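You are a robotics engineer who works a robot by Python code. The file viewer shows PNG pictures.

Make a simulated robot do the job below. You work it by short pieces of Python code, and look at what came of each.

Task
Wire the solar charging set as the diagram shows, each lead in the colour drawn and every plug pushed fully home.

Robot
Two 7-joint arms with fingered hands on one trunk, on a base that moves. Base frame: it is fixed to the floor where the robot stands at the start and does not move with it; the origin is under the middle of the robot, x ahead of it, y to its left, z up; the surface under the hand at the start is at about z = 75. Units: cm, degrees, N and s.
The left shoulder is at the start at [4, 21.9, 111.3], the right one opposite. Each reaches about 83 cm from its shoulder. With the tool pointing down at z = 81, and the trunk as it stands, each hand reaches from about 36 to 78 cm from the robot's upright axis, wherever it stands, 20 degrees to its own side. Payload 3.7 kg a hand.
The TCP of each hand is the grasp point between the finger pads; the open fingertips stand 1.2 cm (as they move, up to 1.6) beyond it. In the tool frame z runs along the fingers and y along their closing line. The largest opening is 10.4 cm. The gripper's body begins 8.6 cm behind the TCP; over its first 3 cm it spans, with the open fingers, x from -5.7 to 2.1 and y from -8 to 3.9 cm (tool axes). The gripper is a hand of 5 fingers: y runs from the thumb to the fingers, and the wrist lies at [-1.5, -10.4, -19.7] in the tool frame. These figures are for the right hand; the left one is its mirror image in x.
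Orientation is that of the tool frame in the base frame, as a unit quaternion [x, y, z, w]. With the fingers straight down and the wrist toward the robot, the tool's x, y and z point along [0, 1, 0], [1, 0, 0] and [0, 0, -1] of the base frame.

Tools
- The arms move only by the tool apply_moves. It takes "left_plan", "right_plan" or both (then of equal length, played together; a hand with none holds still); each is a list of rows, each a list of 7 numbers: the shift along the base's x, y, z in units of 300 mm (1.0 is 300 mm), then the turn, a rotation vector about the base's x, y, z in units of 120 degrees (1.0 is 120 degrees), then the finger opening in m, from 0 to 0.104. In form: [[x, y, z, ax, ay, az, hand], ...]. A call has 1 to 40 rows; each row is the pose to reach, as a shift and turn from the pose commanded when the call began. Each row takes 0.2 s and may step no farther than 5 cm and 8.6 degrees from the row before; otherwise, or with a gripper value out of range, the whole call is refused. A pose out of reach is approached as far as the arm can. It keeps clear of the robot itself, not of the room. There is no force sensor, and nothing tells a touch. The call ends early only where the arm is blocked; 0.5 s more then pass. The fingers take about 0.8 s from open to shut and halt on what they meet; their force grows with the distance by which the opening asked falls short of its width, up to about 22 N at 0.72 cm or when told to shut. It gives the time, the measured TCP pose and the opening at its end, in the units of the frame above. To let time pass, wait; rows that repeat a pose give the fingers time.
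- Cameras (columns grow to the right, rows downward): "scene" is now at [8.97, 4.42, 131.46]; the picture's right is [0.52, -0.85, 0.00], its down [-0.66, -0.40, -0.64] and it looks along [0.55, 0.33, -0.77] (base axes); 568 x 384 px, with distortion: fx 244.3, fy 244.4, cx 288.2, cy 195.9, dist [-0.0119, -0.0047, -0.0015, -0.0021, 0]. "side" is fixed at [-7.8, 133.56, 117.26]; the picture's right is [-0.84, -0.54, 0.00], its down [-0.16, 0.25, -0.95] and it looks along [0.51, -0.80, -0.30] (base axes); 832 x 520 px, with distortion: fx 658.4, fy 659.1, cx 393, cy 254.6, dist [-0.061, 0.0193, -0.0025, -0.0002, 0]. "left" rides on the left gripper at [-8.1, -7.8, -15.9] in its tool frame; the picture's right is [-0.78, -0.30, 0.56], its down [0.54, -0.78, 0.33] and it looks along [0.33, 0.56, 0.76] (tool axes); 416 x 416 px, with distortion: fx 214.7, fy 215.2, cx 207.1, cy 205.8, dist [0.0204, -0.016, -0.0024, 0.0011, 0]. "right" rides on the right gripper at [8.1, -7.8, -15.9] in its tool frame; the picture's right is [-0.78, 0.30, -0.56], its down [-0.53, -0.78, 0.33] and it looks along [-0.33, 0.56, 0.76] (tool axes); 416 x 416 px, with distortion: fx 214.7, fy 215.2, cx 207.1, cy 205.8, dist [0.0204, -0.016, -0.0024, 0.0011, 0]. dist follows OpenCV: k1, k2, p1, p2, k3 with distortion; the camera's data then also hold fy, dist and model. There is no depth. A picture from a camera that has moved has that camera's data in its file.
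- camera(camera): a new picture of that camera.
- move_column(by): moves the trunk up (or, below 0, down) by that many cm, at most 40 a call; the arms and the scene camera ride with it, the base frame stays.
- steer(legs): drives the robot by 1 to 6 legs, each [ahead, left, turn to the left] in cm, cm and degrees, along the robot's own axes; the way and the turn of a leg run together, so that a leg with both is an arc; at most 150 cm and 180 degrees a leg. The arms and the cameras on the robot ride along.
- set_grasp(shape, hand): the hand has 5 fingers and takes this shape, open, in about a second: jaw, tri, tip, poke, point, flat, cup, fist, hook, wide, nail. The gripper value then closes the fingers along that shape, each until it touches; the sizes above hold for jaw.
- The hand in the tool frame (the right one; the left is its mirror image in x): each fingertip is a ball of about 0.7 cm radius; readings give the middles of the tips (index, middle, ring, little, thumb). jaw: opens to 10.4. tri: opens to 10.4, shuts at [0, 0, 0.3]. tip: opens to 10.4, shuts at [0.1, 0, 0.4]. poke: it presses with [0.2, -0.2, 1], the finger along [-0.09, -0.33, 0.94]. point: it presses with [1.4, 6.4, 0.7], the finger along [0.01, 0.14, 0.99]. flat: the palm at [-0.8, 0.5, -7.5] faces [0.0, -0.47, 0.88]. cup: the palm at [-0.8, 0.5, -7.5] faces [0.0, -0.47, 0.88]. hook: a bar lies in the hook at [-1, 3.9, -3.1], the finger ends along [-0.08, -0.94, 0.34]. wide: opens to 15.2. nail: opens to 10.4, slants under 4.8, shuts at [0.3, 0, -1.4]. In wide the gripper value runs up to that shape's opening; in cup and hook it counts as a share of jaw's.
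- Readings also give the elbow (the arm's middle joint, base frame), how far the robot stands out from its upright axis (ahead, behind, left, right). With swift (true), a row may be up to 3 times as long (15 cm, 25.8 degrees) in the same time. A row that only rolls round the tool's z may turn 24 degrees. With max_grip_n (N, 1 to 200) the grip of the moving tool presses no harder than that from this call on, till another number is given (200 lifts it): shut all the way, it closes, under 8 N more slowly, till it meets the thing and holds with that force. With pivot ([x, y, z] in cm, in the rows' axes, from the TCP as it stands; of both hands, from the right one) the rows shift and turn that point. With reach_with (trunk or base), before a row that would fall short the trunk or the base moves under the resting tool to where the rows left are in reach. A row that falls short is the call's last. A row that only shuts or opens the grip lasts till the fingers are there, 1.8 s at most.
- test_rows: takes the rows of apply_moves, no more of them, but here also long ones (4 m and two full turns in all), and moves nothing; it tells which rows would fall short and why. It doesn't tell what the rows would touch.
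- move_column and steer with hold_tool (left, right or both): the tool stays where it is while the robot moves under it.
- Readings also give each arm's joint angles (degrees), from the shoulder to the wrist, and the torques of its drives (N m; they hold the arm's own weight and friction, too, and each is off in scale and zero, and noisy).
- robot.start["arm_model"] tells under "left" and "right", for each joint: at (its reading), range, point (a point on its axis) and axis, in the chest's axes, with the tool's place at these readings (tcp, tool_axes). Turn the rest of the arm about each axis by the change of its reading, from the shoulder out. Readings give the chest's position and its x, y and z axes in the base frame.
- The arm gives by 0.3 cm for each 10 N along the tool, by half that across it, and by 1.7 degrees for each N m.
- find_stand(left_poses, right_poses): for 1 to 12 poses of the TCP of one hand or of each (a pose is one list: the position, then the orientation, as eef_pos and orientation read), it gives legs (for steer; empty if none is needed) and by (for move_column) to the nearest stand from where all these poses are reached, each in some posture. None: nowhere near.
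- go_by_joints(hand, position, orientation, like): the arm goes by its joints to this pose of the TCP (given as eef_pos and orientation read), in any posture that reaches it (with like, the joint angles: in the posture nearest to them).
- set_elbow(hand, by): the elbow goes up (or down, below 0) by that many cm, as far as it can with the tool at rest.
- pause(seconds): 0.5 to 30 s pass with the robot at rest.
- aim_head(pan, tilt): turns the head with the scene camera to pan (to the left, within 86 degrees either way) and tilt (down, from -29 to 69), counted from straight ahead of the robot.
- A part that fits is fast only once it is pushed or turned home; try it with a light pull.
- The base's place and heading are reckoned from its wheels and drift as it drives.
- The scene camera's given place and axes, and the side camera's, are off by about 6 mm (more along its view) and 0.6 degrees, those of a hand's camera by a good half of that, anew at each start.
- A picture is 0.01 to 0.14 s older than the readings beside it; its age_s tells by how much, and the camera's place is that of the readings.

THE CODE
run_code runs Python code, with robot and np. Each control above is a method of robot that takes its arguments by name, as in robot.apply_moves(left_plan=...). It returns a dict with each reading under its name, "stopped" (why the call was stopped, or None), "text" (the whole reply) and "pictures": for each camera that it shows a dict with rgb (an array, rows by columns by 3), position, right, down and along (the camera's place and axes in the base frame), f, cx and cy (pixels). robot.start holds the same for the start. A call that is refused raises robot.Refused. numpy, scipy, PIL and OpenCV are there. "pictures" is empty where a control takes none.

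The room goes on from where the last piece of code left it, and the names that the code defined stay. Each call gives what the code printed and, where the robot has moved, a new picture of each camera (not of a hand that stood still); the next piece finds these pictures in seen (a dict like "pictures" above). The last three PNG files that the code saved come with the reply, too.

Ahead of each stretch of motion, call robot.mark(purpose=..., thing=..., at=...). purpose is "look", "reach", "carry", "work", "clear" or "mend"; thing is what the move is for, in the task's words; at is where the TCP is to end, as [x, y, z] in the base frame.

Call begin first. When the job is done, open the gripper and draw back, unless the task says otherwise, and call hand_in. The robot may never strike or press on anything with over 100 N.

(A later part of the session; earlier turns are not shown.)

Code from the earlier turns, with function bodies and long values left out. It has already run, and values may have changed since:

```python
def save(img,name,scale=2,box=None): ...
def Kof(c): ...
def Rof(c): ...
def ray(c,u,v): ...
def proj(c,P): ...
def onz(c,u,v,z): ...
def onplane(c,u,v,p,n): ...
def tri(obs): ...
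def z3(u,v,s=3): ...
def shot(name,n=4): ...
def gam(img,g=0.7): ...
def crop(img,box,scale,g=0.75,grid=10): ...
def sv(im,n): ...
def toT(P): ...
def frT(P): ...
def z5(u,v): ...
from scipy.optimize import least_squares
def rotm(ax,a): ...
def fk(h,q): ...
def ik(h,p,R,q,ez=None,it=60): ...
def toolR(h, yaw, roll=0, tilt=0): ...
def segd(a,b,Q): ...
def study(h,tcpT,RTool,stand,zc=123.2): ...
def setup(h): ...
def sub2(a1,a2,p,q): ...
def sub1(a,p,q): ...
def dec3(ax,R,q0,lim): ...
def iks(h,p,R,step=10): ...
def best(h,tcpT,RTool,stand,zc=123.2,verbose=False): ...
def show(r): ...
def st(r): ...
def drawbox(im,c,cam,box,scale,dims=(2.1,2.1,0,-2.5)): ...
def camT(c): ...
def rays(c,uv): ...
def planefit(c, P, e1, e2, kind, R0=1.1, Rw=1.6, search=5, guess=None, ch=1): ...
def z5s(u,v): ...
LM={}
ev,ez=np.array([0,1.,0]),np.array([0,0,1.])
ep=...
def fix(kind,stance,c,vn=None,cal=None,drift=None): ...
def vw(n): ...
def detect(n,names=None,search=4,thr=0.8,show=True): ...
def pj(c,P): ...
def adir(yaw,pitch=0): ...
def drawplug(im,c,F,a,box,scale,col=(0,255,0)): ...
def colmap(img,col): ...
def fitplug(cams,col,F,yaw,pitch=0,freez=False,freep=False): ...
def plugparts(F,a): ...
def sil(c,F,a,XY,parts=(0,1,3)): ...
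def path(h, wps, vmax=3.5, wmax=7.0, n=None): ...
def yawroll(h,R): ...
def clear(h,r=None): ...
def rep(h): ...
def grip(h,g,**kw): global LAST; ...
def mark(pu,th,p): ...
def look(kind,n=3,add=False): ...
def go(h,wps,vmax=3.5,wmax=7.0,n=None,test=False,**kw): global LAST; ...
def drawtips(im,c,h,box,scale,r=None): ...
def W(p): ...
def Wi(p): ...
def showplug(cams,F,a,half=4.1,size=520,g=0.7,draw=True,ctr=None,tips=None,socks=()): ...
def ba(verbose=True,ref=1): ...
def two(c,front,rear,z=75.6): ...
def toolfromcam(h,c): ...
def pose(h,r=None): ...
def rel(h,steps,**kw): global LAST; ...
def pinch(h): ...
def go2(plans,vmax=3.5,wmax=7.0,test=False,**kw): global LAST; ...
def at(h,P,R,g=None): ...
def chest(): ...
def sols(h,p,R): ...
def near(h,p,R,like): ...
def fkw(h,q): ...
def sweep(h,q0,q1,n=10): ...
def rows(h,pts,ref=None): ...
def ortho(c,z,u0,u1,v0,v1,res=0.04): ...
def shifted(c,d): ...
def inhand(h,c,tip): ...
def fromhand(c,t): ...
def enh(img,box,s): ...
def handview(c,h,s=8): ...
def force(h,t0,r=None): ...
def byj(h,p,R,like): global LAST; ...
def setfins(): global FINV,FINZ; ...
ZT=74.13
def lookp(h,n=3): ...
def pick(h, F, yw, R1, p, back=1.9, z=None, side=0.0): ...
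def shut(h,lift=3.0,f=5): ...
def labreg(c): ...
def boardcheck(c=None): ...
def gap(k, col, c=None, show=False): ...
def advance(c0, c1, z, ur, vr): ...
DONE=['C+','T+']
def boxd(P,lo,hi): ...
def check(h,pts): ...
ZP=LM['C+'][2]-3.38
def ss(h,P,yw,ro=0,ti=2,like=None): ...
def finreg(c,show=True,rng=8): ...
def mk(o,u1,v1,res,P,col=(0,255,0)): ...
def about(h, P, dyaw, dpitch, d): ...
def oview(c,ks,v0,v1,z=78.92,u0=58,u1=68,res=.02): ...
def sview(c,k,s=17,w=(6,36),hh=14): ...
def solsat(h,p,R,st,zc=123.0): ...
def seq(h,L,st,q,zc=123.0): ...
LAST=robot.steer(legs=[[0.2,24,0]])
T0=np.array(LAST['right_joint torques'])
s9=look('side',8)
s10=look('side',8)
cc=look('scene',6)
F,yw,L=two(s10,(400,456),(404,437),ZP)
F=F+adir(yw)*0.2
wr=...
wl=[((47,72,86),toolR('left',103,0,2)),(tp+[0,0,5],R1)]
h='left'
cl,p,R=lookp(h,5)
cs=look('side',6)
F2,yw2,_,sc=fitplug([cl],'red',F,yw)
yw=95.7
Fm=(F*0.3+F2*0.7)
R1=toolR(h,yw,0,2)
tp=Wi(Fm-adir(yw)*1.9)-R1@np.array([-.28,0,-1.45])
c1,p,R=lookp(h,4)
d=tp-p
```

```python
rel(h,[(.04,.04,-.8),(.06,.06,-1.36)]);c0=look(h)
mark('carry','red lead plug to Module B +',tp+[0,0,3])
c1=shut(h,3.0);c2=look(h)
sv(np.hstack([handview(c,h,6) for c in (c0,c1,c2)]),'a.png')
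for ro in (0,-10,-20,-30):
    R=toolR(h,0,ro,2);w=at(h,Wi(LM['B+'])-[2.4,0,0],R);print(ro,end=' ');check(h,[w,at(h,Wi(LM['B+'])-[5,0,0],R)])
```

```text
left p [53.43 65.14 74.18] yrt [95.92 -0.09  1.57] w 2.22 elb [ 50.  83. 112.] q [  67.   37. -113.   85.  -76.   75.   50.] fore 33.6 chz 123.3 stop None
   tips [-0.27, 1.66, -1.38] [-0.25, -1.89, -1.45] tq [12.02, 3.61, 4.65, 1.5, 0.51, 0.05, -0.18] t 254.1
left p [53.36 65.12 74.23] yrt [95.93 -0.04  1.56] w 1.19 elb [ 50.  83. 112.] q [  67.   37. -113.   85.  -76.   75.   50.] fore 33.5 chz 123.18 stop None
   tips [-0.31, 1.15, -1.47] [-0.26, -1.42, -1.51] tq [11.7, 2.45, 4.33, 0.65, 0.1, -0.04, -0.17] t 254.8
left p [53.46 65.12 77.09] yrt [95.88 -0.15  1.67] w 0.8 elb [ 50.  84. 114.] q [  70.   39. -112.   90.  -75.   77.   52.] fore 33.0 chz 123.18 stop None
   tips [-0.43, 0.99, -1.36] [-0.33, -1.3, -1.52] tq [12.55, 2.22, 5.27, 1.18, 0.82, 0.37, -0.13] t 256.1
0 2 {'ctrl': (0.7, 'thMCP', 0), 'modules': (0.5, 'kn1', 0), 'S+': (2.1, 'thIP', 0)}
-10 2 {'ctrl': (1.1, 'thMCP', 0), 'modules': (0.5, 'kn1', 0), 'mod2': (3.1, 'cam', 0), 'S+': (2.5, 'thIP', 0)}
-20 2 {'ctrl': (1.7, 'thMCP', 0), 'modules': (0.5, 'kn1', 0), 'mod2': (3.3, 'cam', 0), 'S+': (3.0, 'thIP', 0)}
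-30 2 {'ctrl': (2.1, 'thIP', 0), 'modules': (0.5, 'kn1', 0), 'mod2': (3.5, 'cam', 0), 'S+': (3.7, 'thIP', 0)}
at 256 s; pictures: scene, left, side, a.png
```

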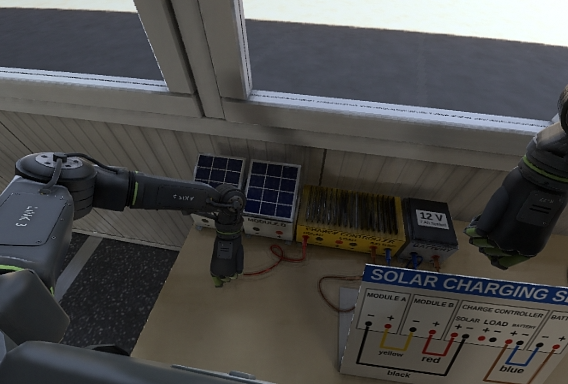

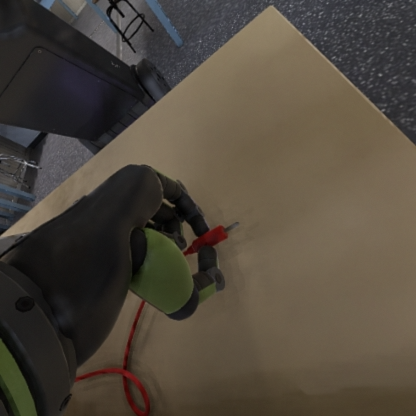

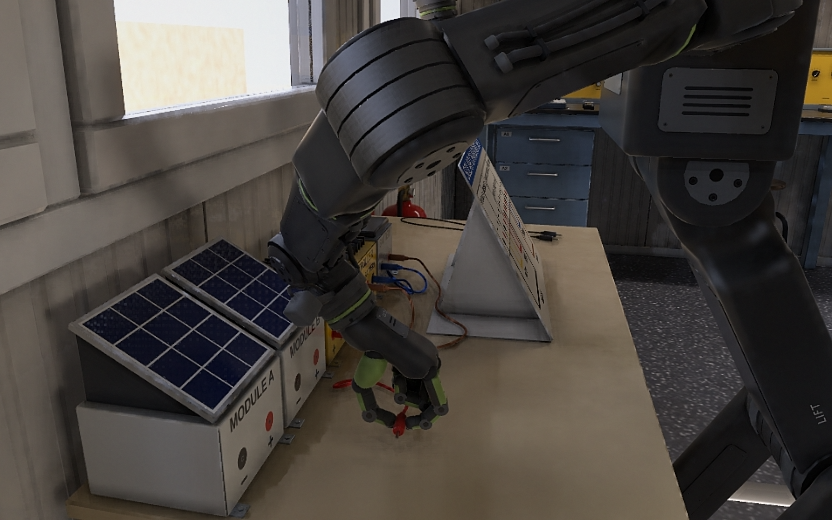

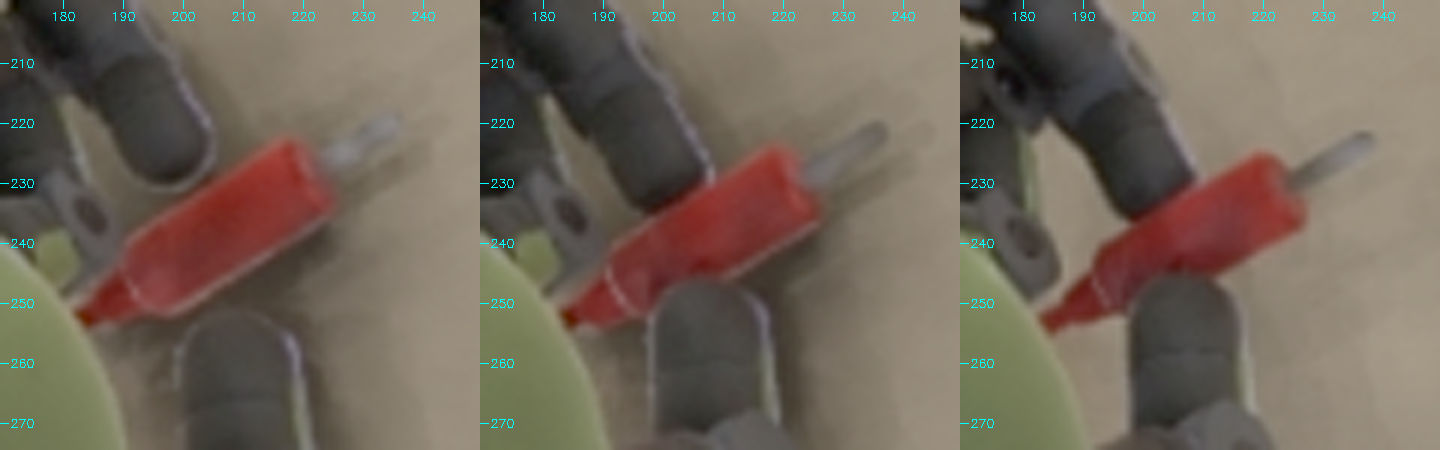

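```python
Ri=toolR(h,0,-10,2);S=Wi(LM['B+'])
wps=[((54,63,82),toolR(h,78,-2,2)),((56.5,58,84.5),toolR(h,38,-6,2)),at(h,S+[-6.2,0,3.5],toolR(h,5,-10,2)),at(h,S+[-5.0,0,0.3],Ri)]
check(h,path(h,wps,2.3,7))
mark('carry','red lead plug to Module B +',wps[-1][0])
go(h,wps,2.3,7,max_grip_n=8)
cl,p,R=lookp(h,5);cs=look('side',8)
sv(oview(cl,('S+','B-','B+'),40,62),'a.png')
sv(np.hstack([sview(cs,'B+',12,(8,50),20),enh(cl['rgb'],(176,210,246,258),10)]),'b.png')
finreg(cl);nn=look(h,4,add=True);detect(nn,names=[k for k in LM if k[0]=='p'],search=6)
```

```text
17 {'ctrl': (3.5, 'thMCP', 16), 'modules': (3.1, 'kn1', 16), 'mod2': (3.8, 'cam', 16), 'S+': (2.8, 'thIP', 16)}
left p [61.8  52.76 77.73] yrt [  0.45 -10.07   1.94] w 0.73 elb [ 56.  71. 115.] q [  77.   12. -121.   92. -109.   85.   -1.] fore 14.7 chz 123.15 stop None
Traceback (most recent call last):
  File "code132", line 10, in <module>
    finreg(cl);nn=look(h,4,add=True);detect(nn,names=[k for k in LM if k[0]=='p'],search=6)
    ~~~~~~^^^^
  File "code105", line 12, in finreg
    res=np.array(res);x=res[:,0]-c['position'][1];k,b=np.polyfit(x,res[:,1],1);e=res[:,1]-k*x-b;m=np.abs(e)<0.1;k,b=np.polyfit(x[m],res[m,1],1)
                        ~~~^^^^^
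IndexError: too many indices for array: array is 1-dimensional, but 2 were indexed
at 261 s; pictures: scene, left, side, a.png, b.png
```

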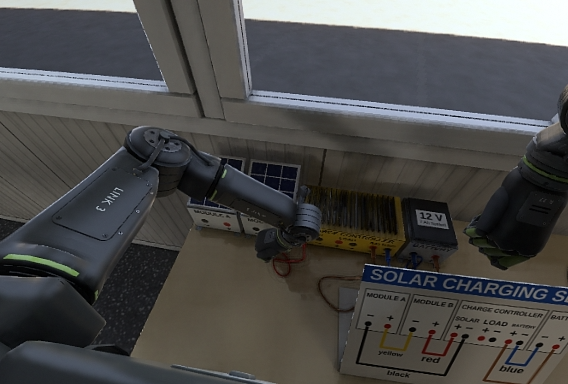

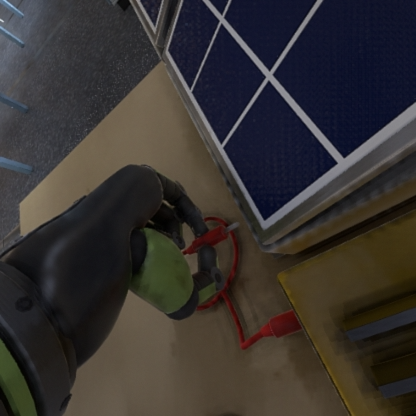

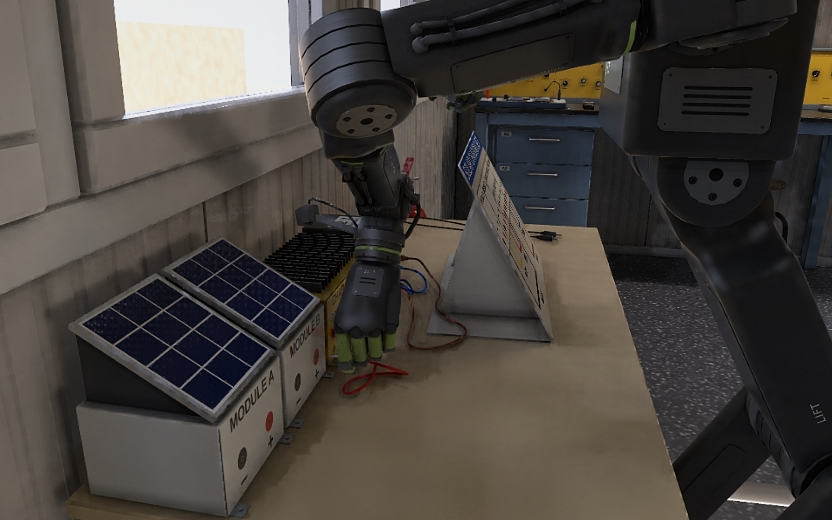

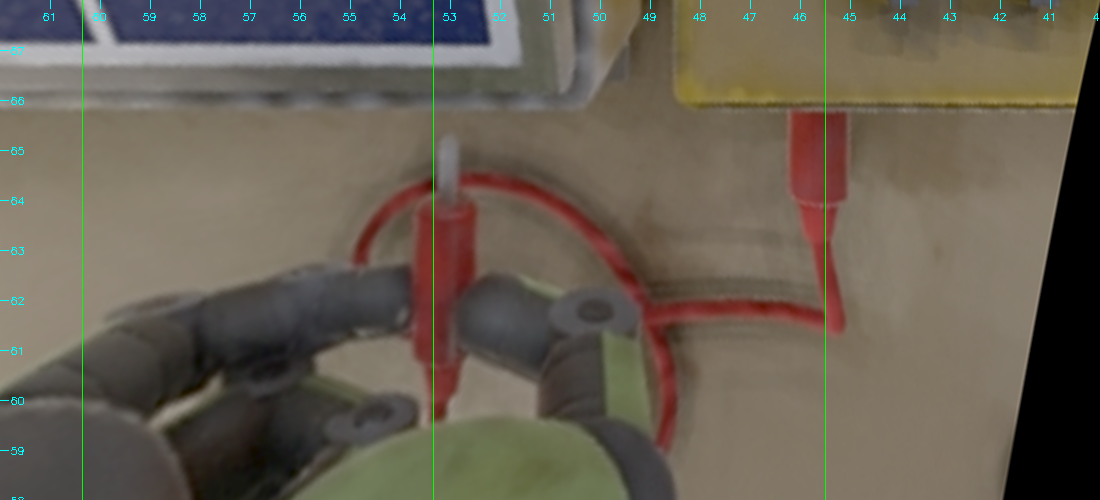

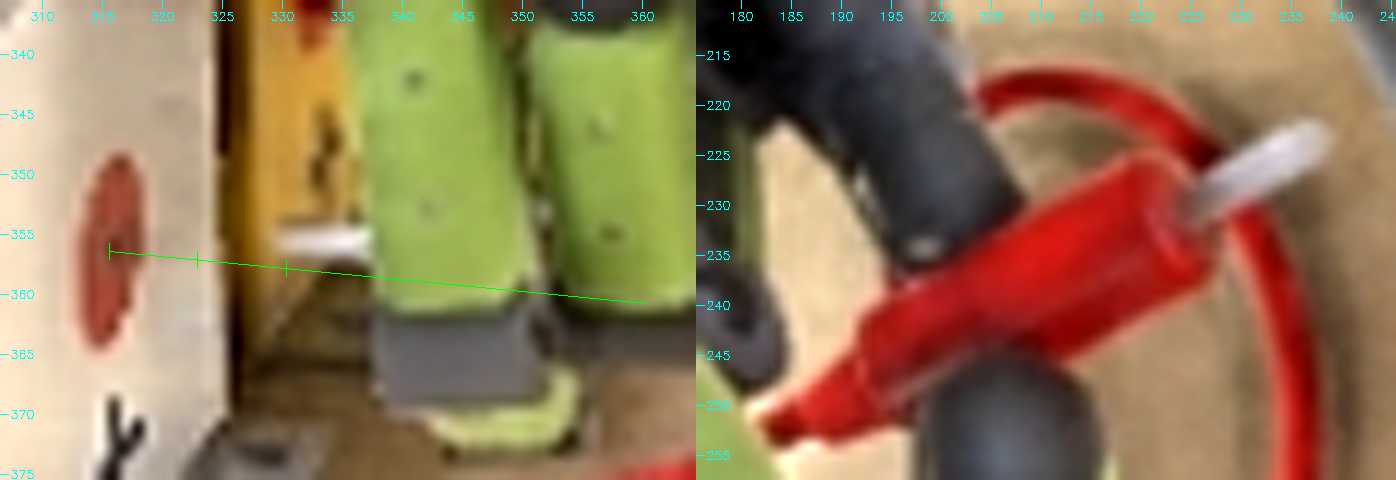

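```python
def panreg(c,search=7):
    # shift (and small turn) of a hand camera that best fits the panels' grid crossings
    Ps=[];U=[]
    for k in LM:
        if k[0]!='p': continue
        P=LM[k];Q=(P-c['position'])@Rof(c)
        if Q[2]<3 or np.abs(Q[:2]/Q[2]).max()>0.95: continue
        pp,s=planefit(c,P,ev,ep,'cross',Rw=1.0,search=search)
        if pp is not None and s>0.85: Ps.append(P);U.append(pp)
    Ps=np.array(Ps);U=np.array(U)
    o=least_squares(lambda x:np.r_[(pj(shifted(c,x),Ps)-U).ravel()/0.3,x/0.2],np.zeros(3))
    print('panel',len(Ps),o.x,np.abs(pj(shifted(c,o.x),Ps)-U).max().round(2));return o.x
d=panreg(cl);c=shifted(cl,d)
T_,e=tri([(c,238.6,222.8),(cs,329.5,355.3)]);print(T_,e,LM['B+'],T_-LM['B+'])
print(onz(c,223.3,231,T_[2]),onz(c,184,251.8,T_[2]))
sv(oview(c,('S+','B-','B+'),40,62),'a.png')
```

```text
panel 1 [-0.15 -0.01 -0.05] 0.01
[65.18 52.94 79.08] [0.02 0.02] [66.91 53.33 78.93] [-1.74 -0.39  0.16]
[63.77 53.01 79.08] [59.73 53.21 79.08]
at 261 s; pictures: a.png
```

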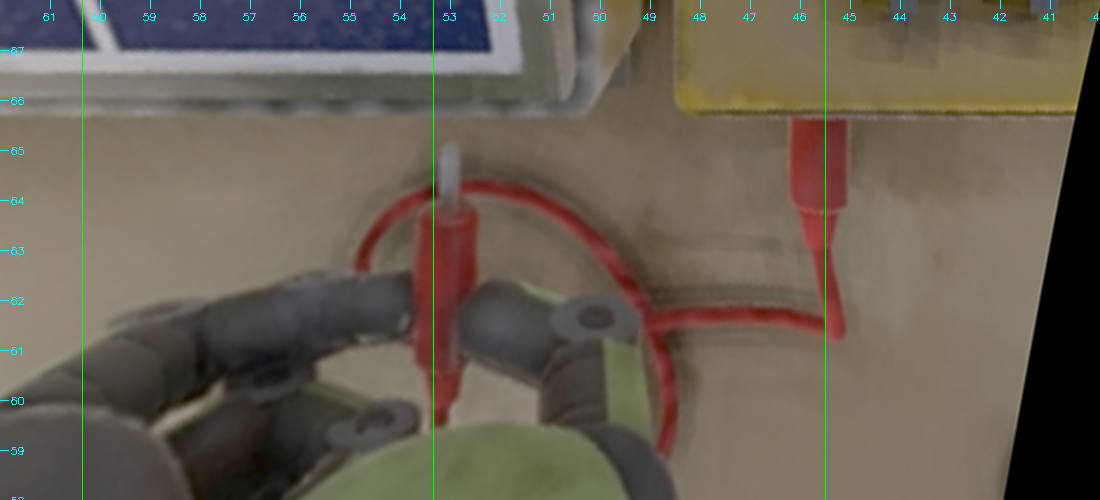

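```python
w=about(h,Wi(T_),2.3,0,[1.1,0.42,-0.13])
mark('work','red plug into Module B +',w[0]+[2,0,0])
go(h,[w],n=3);T0=np.array(LAST['left_joint torques'])
c1=look(h,5);s1=look('side',8);c1=shifted(c1,panreg(c1))
sv(oview(c1,('S+','B-','B+'),40,62),'a.png')
sv(np.hstack([sview(s1,'B+',12,(8,50),20),enh(c1['rgb'],(176,210,246,258),10)]),'b.png')
print(onz(c1,223.3,231,78.93))
```

```text
left p [62.83 53.1  77.62] yrt [  2.49 -10.17   1.86] w 0.73 elb [ 56.  71. 115.] q [  77.   13. -120.   89. -108.   84.   -2.] fore 15.7 chz 123.15 stop None
panel 2 [-0.09 -0.03 -0.02] 0.1
[64.85 53.44 78.93]
at 262 s; pictures: scene, left, side, a.png, b.png
```

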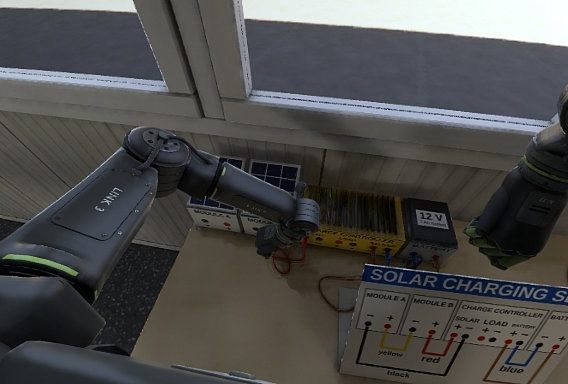

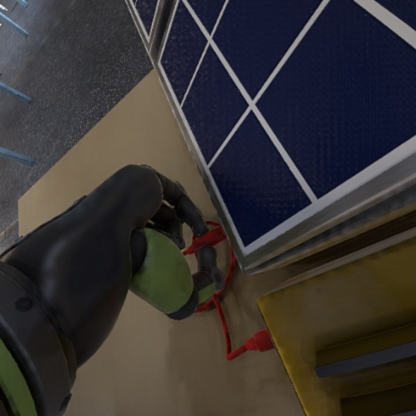

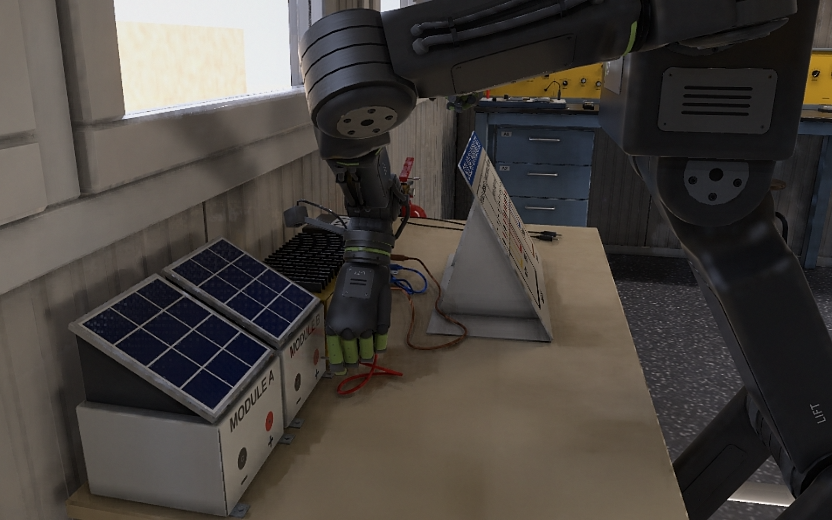

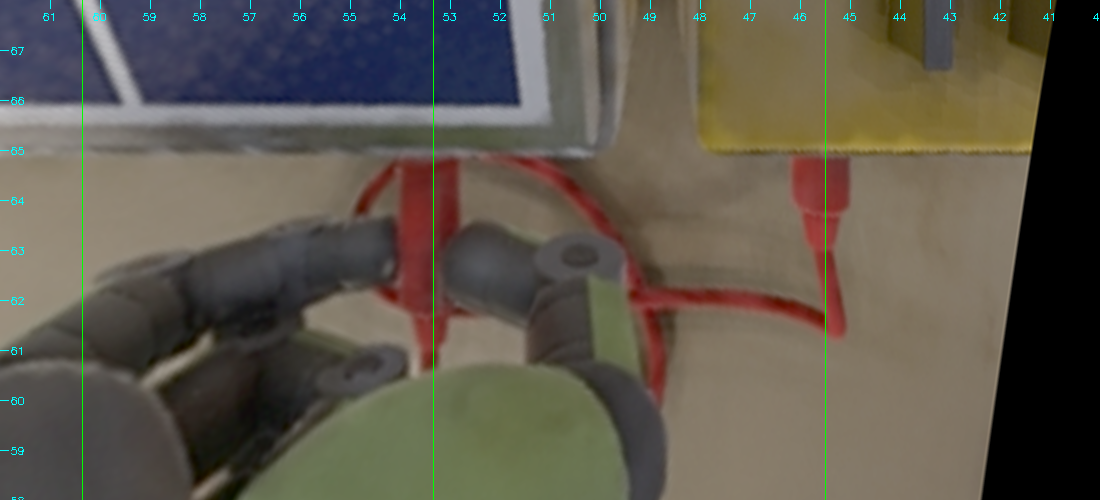

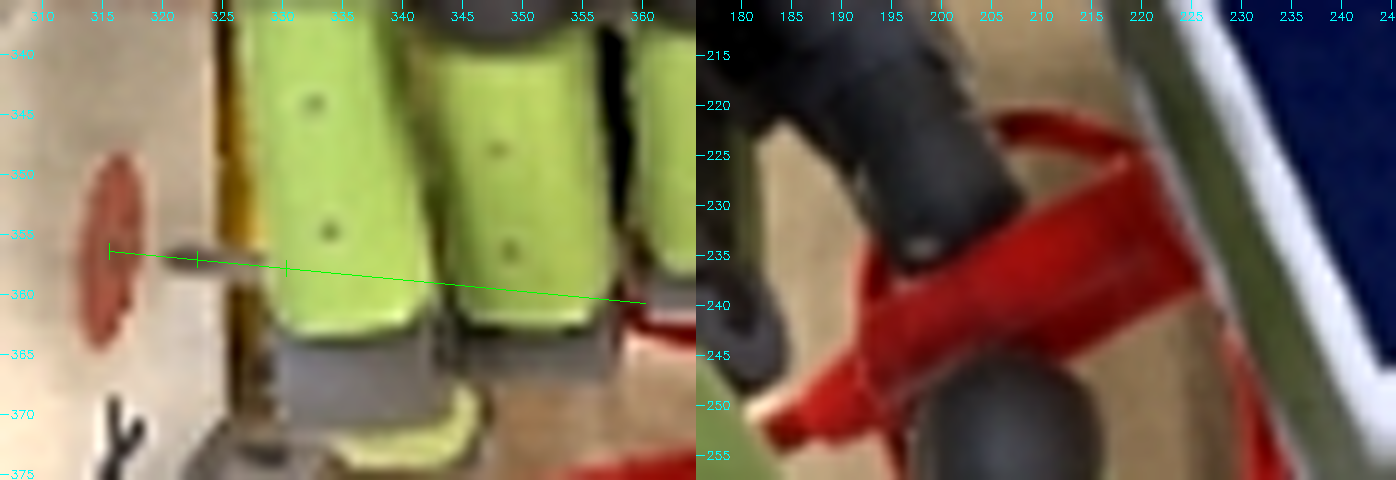

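```python
rel(h,[(0.4,-.02,0),(0.8,-.02,0),(1.15,-.02,0)]);F=force(h,T0);print('F',F)
c2=look(h,3);s2=look('side',6)
if F[0]<4.5:
    rel(h,[(0.45,0,0),(0.85,0,0)]);F=force(h,T0);print('F',F)
c5=look(h,3);s5=look('side',6)
sv(np.hstack([sview(s,'B+',12,(8,50),20) for s in (s2,s5)]),'a.png')
sv(np.hstack([handview(c,h) for c in (c2,c5)]),'b.png')
```

```text
left p [63.95 53.05 77.63] yrt [  2.47 -10.19   1.83] w 0.72 elb [ 56.  70. 115.] q [  77.   12. -120.   87. -108.   84.   -4.] fore 16.4 chz 123.1 stop None
   tips [-0.42, 1.02, -1.35] [-0.15, -1.29, -1.49] tq [15.33, -0.11, 5.8, -0.34, -0.7, 0.23, -0.04] t 262.7
F [ 3.83 -0.18 -1.06]
left p [64.41 52.82 77.6 ] yrt [  2.57 -10.15   1.62] w 0.72 elb [ 56.  70. 115.] q [  77.   12. -120.   85. -107.   84.   -5.] fore 16.6 chz 123.09 stop None
   tips [-0.41, 0.94, -1.41] [-0.12, -1.27, -1.5] tq [17.1, 0.14, 6.39, -1.34, -1.77, 0.02, 0.09] t 263.4
F [ 8.36 -0.63 -1.16]
at 263 s; pictures: scene, left, side, a.png, b.png
```

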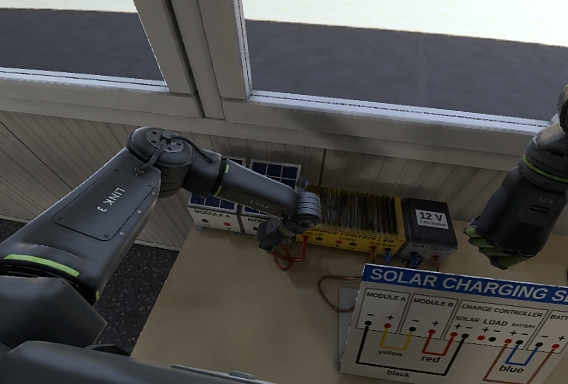

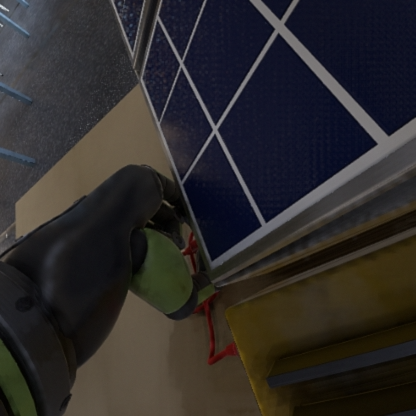

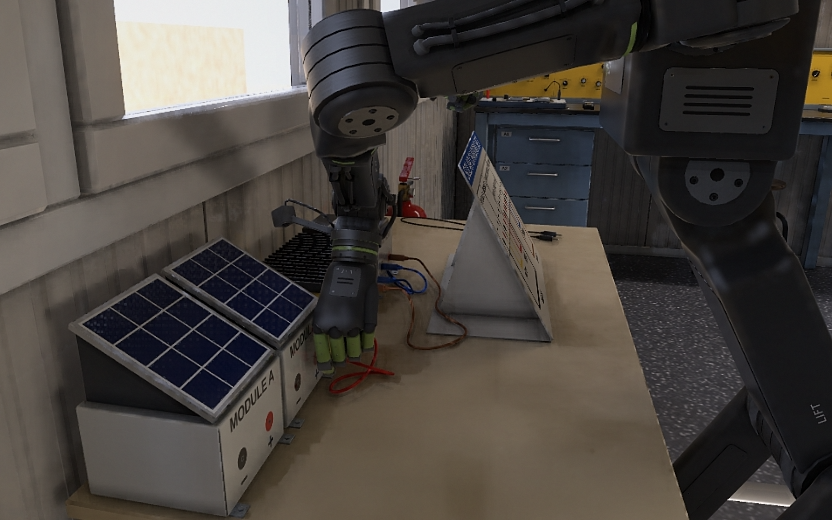

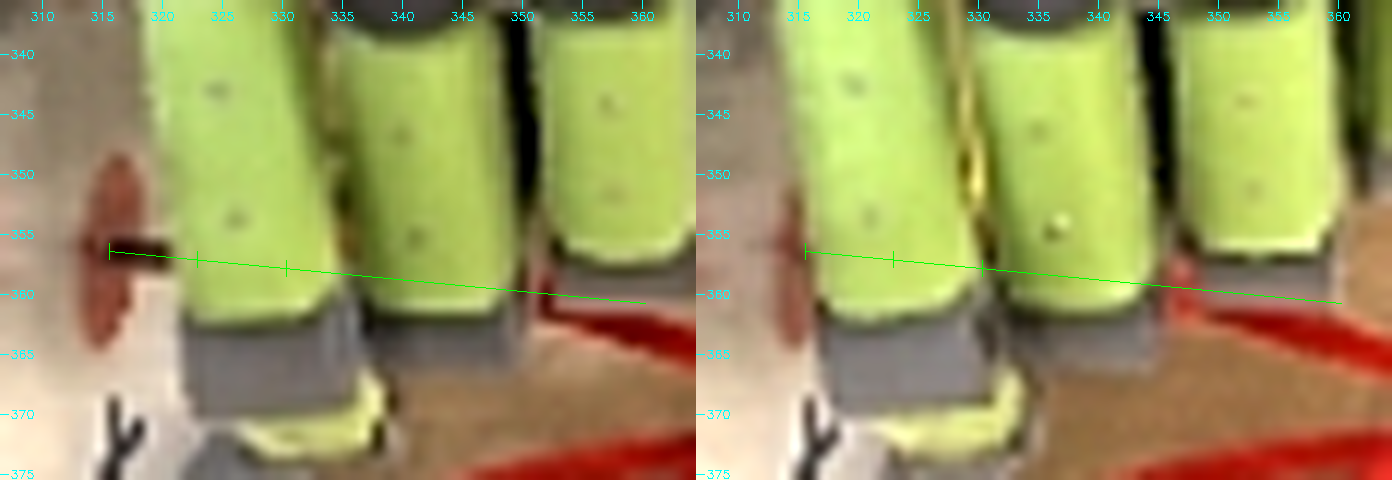

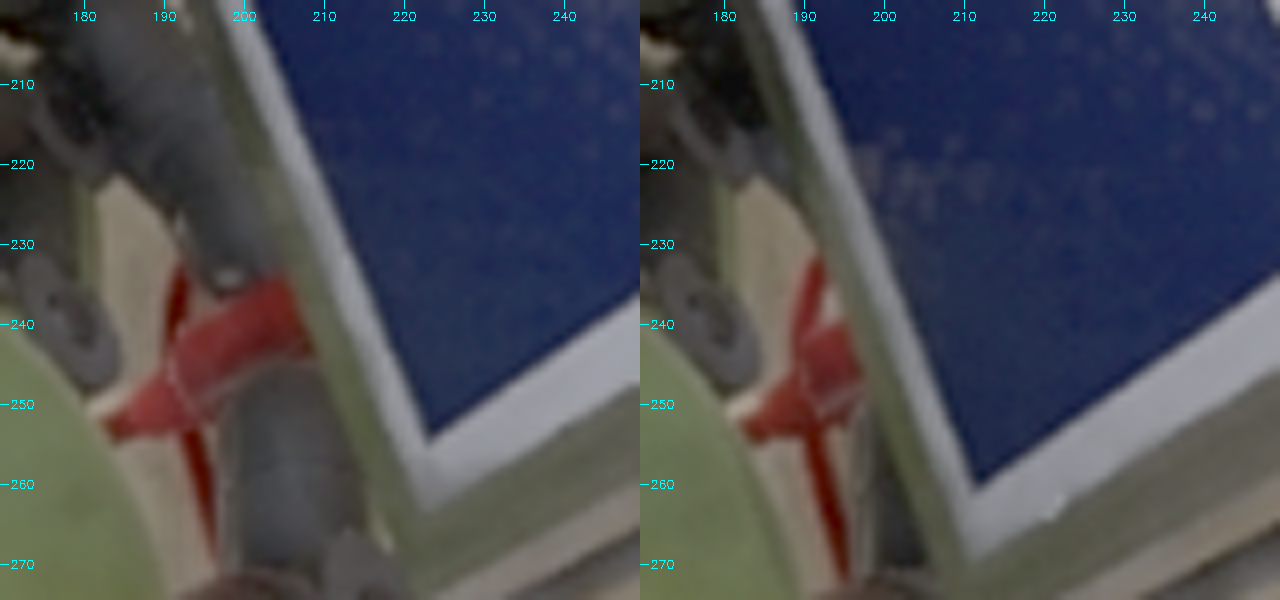

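```python
rel(h,[(-0.4,0,0),(-0.4,0,0,2.0),(-1.2,0,-.04,2.0),(-2.0,0,-.08,2.0)],max_grip_n=5)
c6=look(h,3);s6=look('side',6)
sv(np.hstack([sview(s6,'B+',12,(8,50),20),handview(c6,h)[:480]]),'a.png')
```

```text
left p [62.91 53.04 77.74] yrt [  2.53 -10.17   1.88] w 2.09 elb [ 56.  71. 115.] q [  77.   12. -120.   89. -108.   84.   -2.] fore 15.7 chz 123.2 stop None
   tips [-0.28, 1.78, -1.42] [-0.28, -1.85, -1.53] tq [14.61, 0.25, 5.36, 0.63, 0.14, 0.37, -0.13] t 265.2
at 265 s; pictures: scene, left, side, a.png
```

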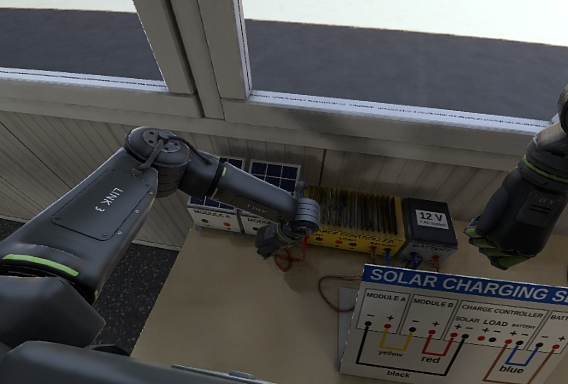

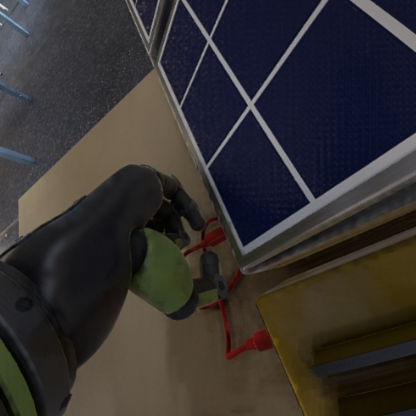

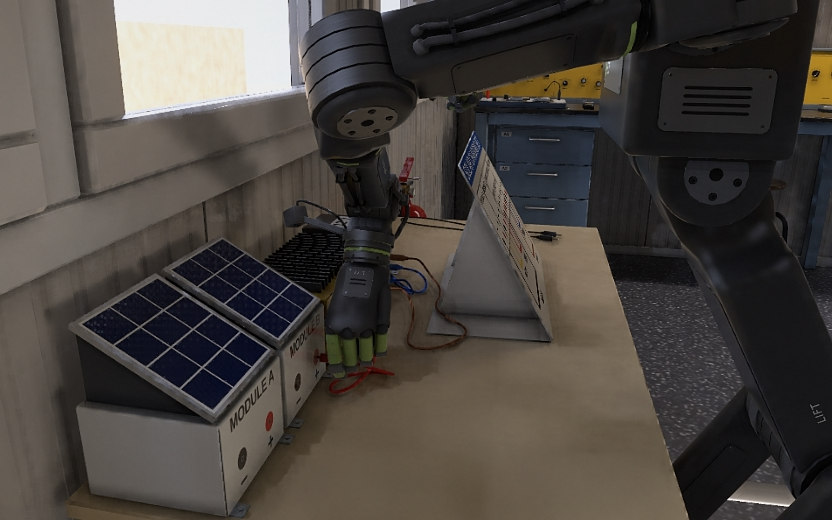

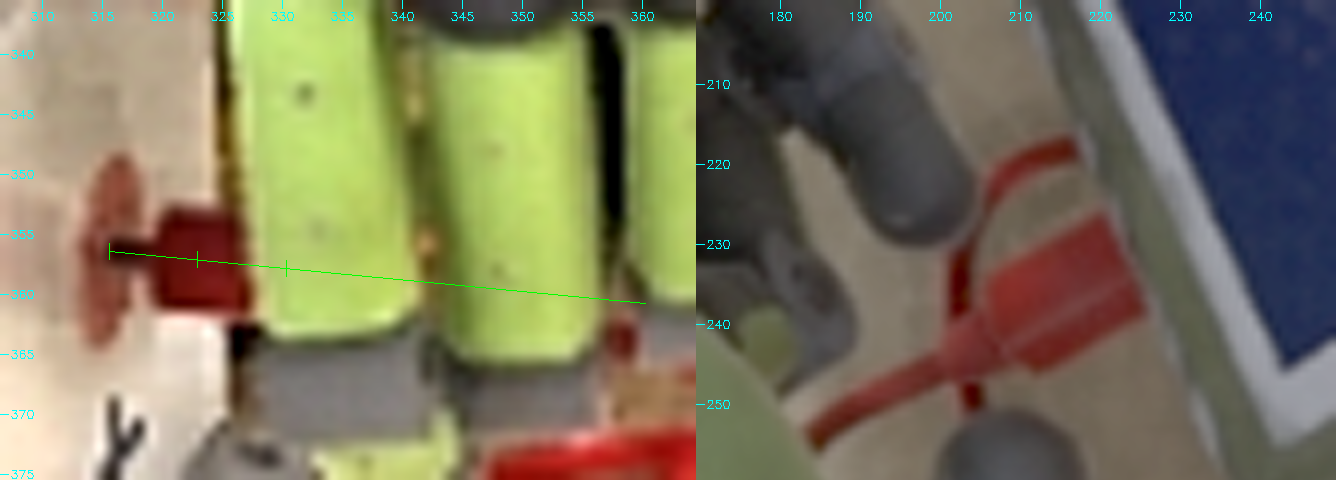

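```python
rel(h,[(0,0,0,0.0)],max_grip_n=22);c7=look(h,3)
rel(h,[(0.5,0,0),(1.0,0,0),(1.45,0,0),(1.85,0,0)]);print('F',force(h,T0))
c8=look(h,3);s8=look('side',8)
sv(np.hstack([sview(s,'B+',12,(8,50),20) for s in (s6,s8)]),'a.png')
sv(np.hstack([handview(c,h) for c in (c7,c8)]),'b.png')
```

```text
left p [62.8  53.13 77.5 ] yrt [  2.5  -10.19   1.79] w 0.42 elb [ 56.  71. 115.] q [  77.   12. -120.   89. -108.   85.   -2.] fore 15.8 chz 123.16 stop None
   tips [-0.53, 0.63, -1.46] [-0.32, -1.1, -1.57] tq [15.86, 0.64, 5.89, 0.05, -1.04, 0.24, 0.1] t 266.7
left p [63.01 53.08 77.41] yrt [  2.53 -10.09   0.92] w 0.01 elb [ 56.  70. 115.] q [  76.   12. -120.   86. -107.   84.   -4.] fore 16.1 chz 123.12 stop None
   tips [-0.36, 0.58, -1.31] [-0.12, -0.81, -1.65] tq [26.92, 3.34, 9.65, -7.17, -7.53, -0.75, 1.01] t 267.9
F [33.01 -1.47 -2.09]
at 268 s; pictures: scene, right, left, side, a.png, b.png
```

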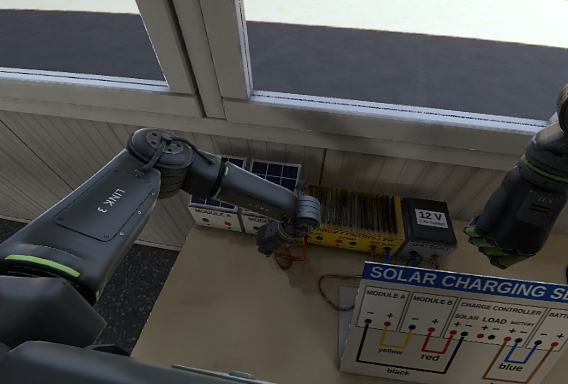

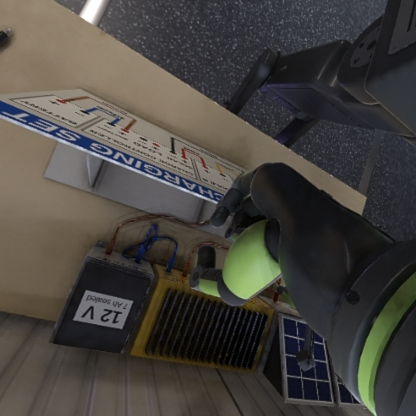

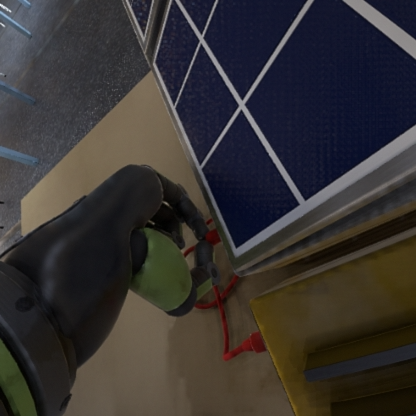

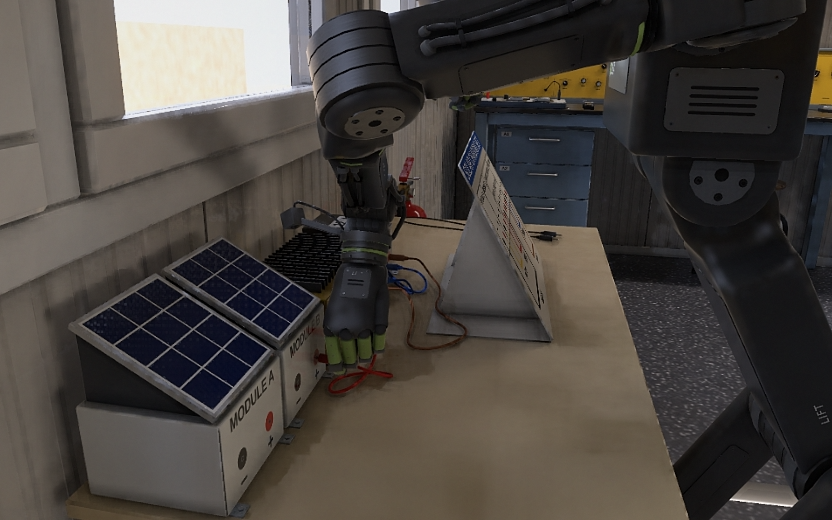

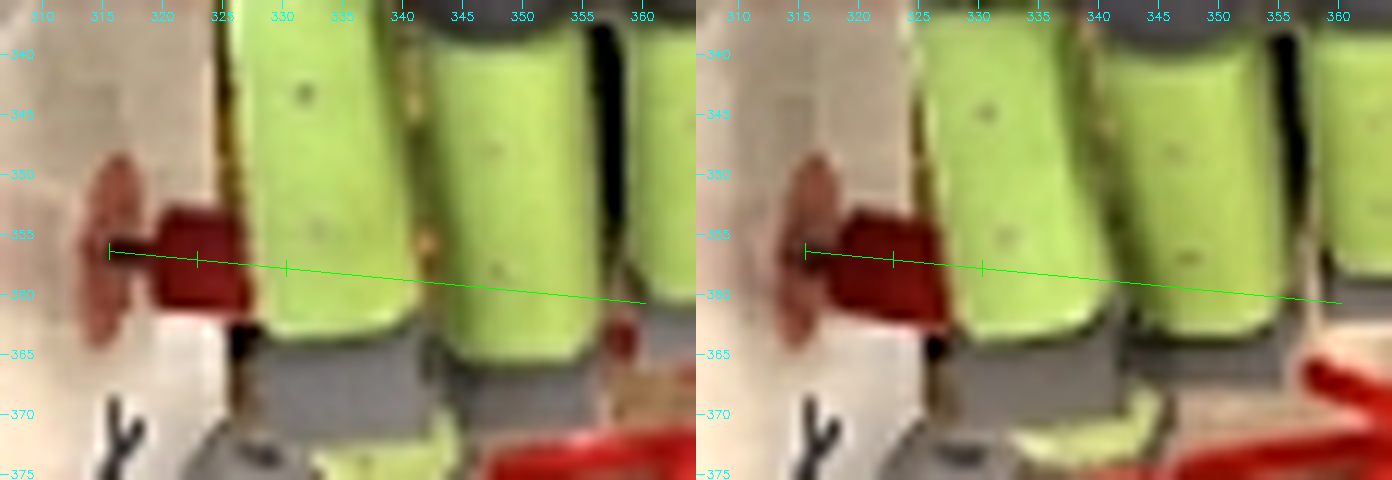

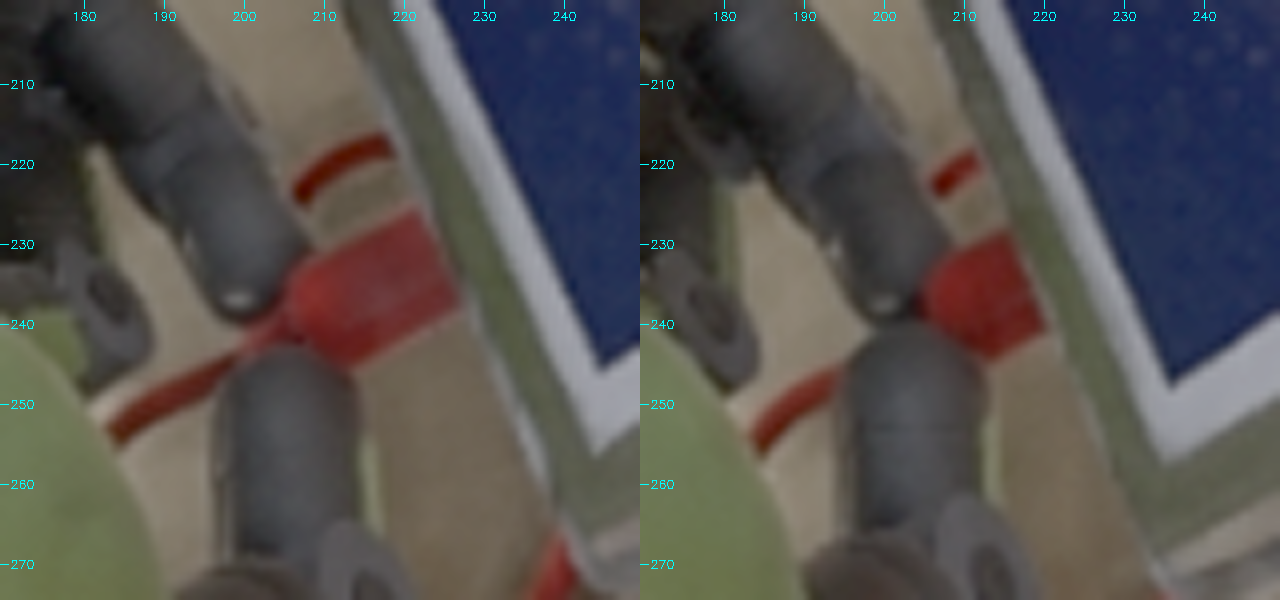

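```python
rel(h,[(0,0,0.17),(0,0,0.33)]);print('F',force(h,T0))
c9=look(h,3);s9=look('side',8)
sv(np.hstack([sview(s,'B+',12,(8,50),20) for s in (s8,s9)]),'a.png')
sv(np.hstack([handview(c,h) for c in (c8,c9)]),'b.png')
```

```text
left p [63.38 52.98 77.6 ] yrt [  2.54 -10.     1.06] w 0.01 elb [ 56.  70. 115.] q [  77.   12. -120.   86. -107.   84.   -5.] fore 16.1 chz 123.03 stop None
   tips [-0.36, 0.58, -1.31] [-0.18, -0.79, -1.59] tq [26.02, 1.8, 10.05, -6.01, -6.37, -0.5, 0.79] t 268.6
F [27.96 -2.26  1.56]
at 269 s; pictures: scene, left, side, a.png, b.png
```

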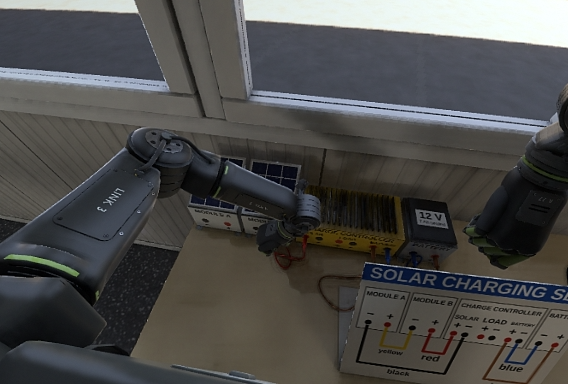

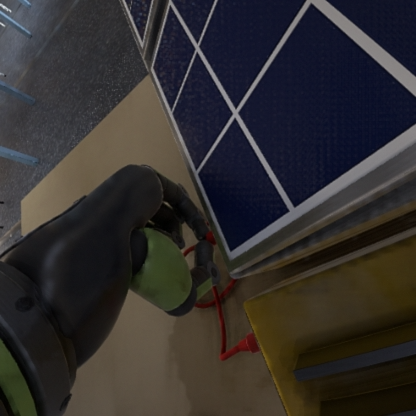

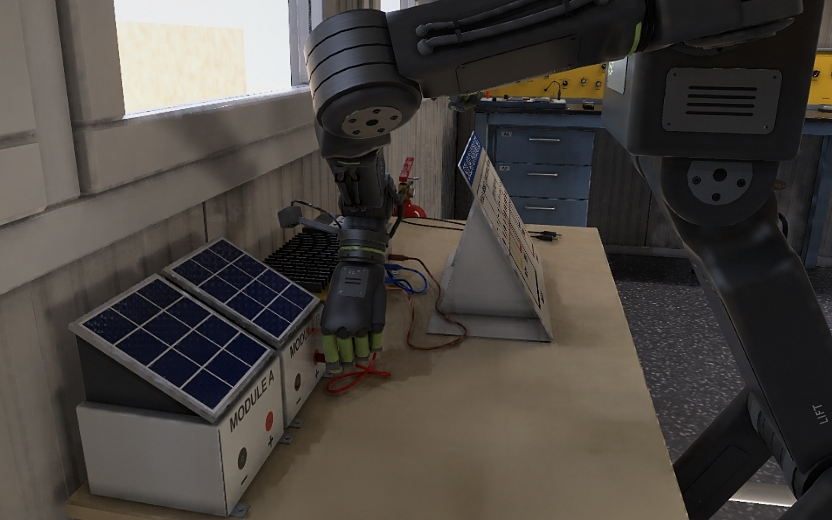

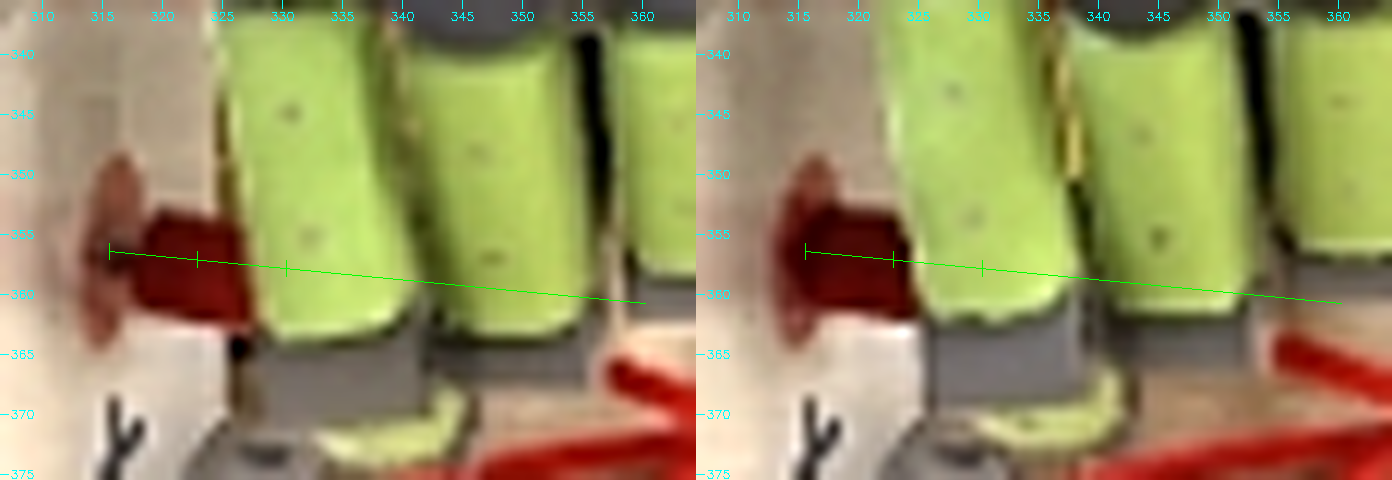

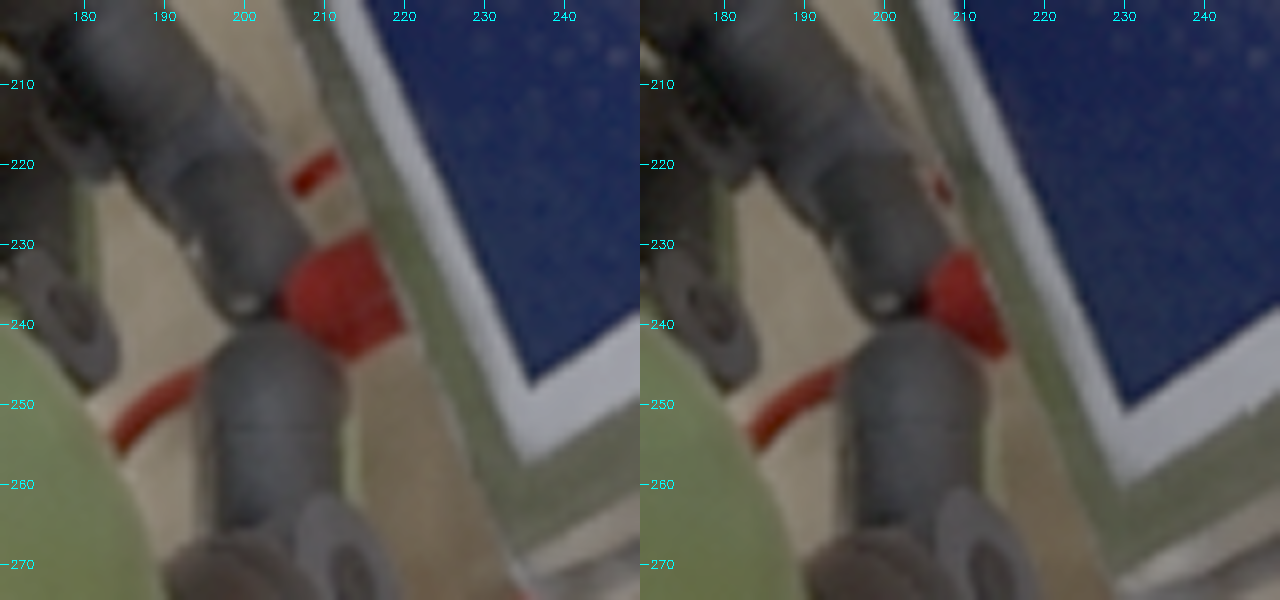

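```python
rel(h,[(0.05,0.03,0.1),(0.2,0.05,0.17)]);print('F',force(h,T0))
c10=look(h,3);s10=look('side',8)
sv(np.hstack([sview(s,'B+',24,(8,20),12) for s in (s9,s10)]),'a.png')
sv(np.hstack([handview(c,h) for c in (c9,c10)]),'b.png')
```

```text
left p [63.41 53.06 77.65] yrt [  2.51 -10.04   0.91] w 0.01 elb [ 56.  70. 115.] q [  77.   12. -120.   86. -107.   84.   -5.] fore 16.3 chz 123.03 stop None
   tips [-0.36, 0.58, -1.31] [-0.11, -0.77, -1.62] tq [26.48, 2.09, 10.09, -6.39, -6.66, -0.51, 0.89] t 269.4
F [29.28 -1.97  1.38]
at 269 s; pictures: scene, side, a.png, b.png
```

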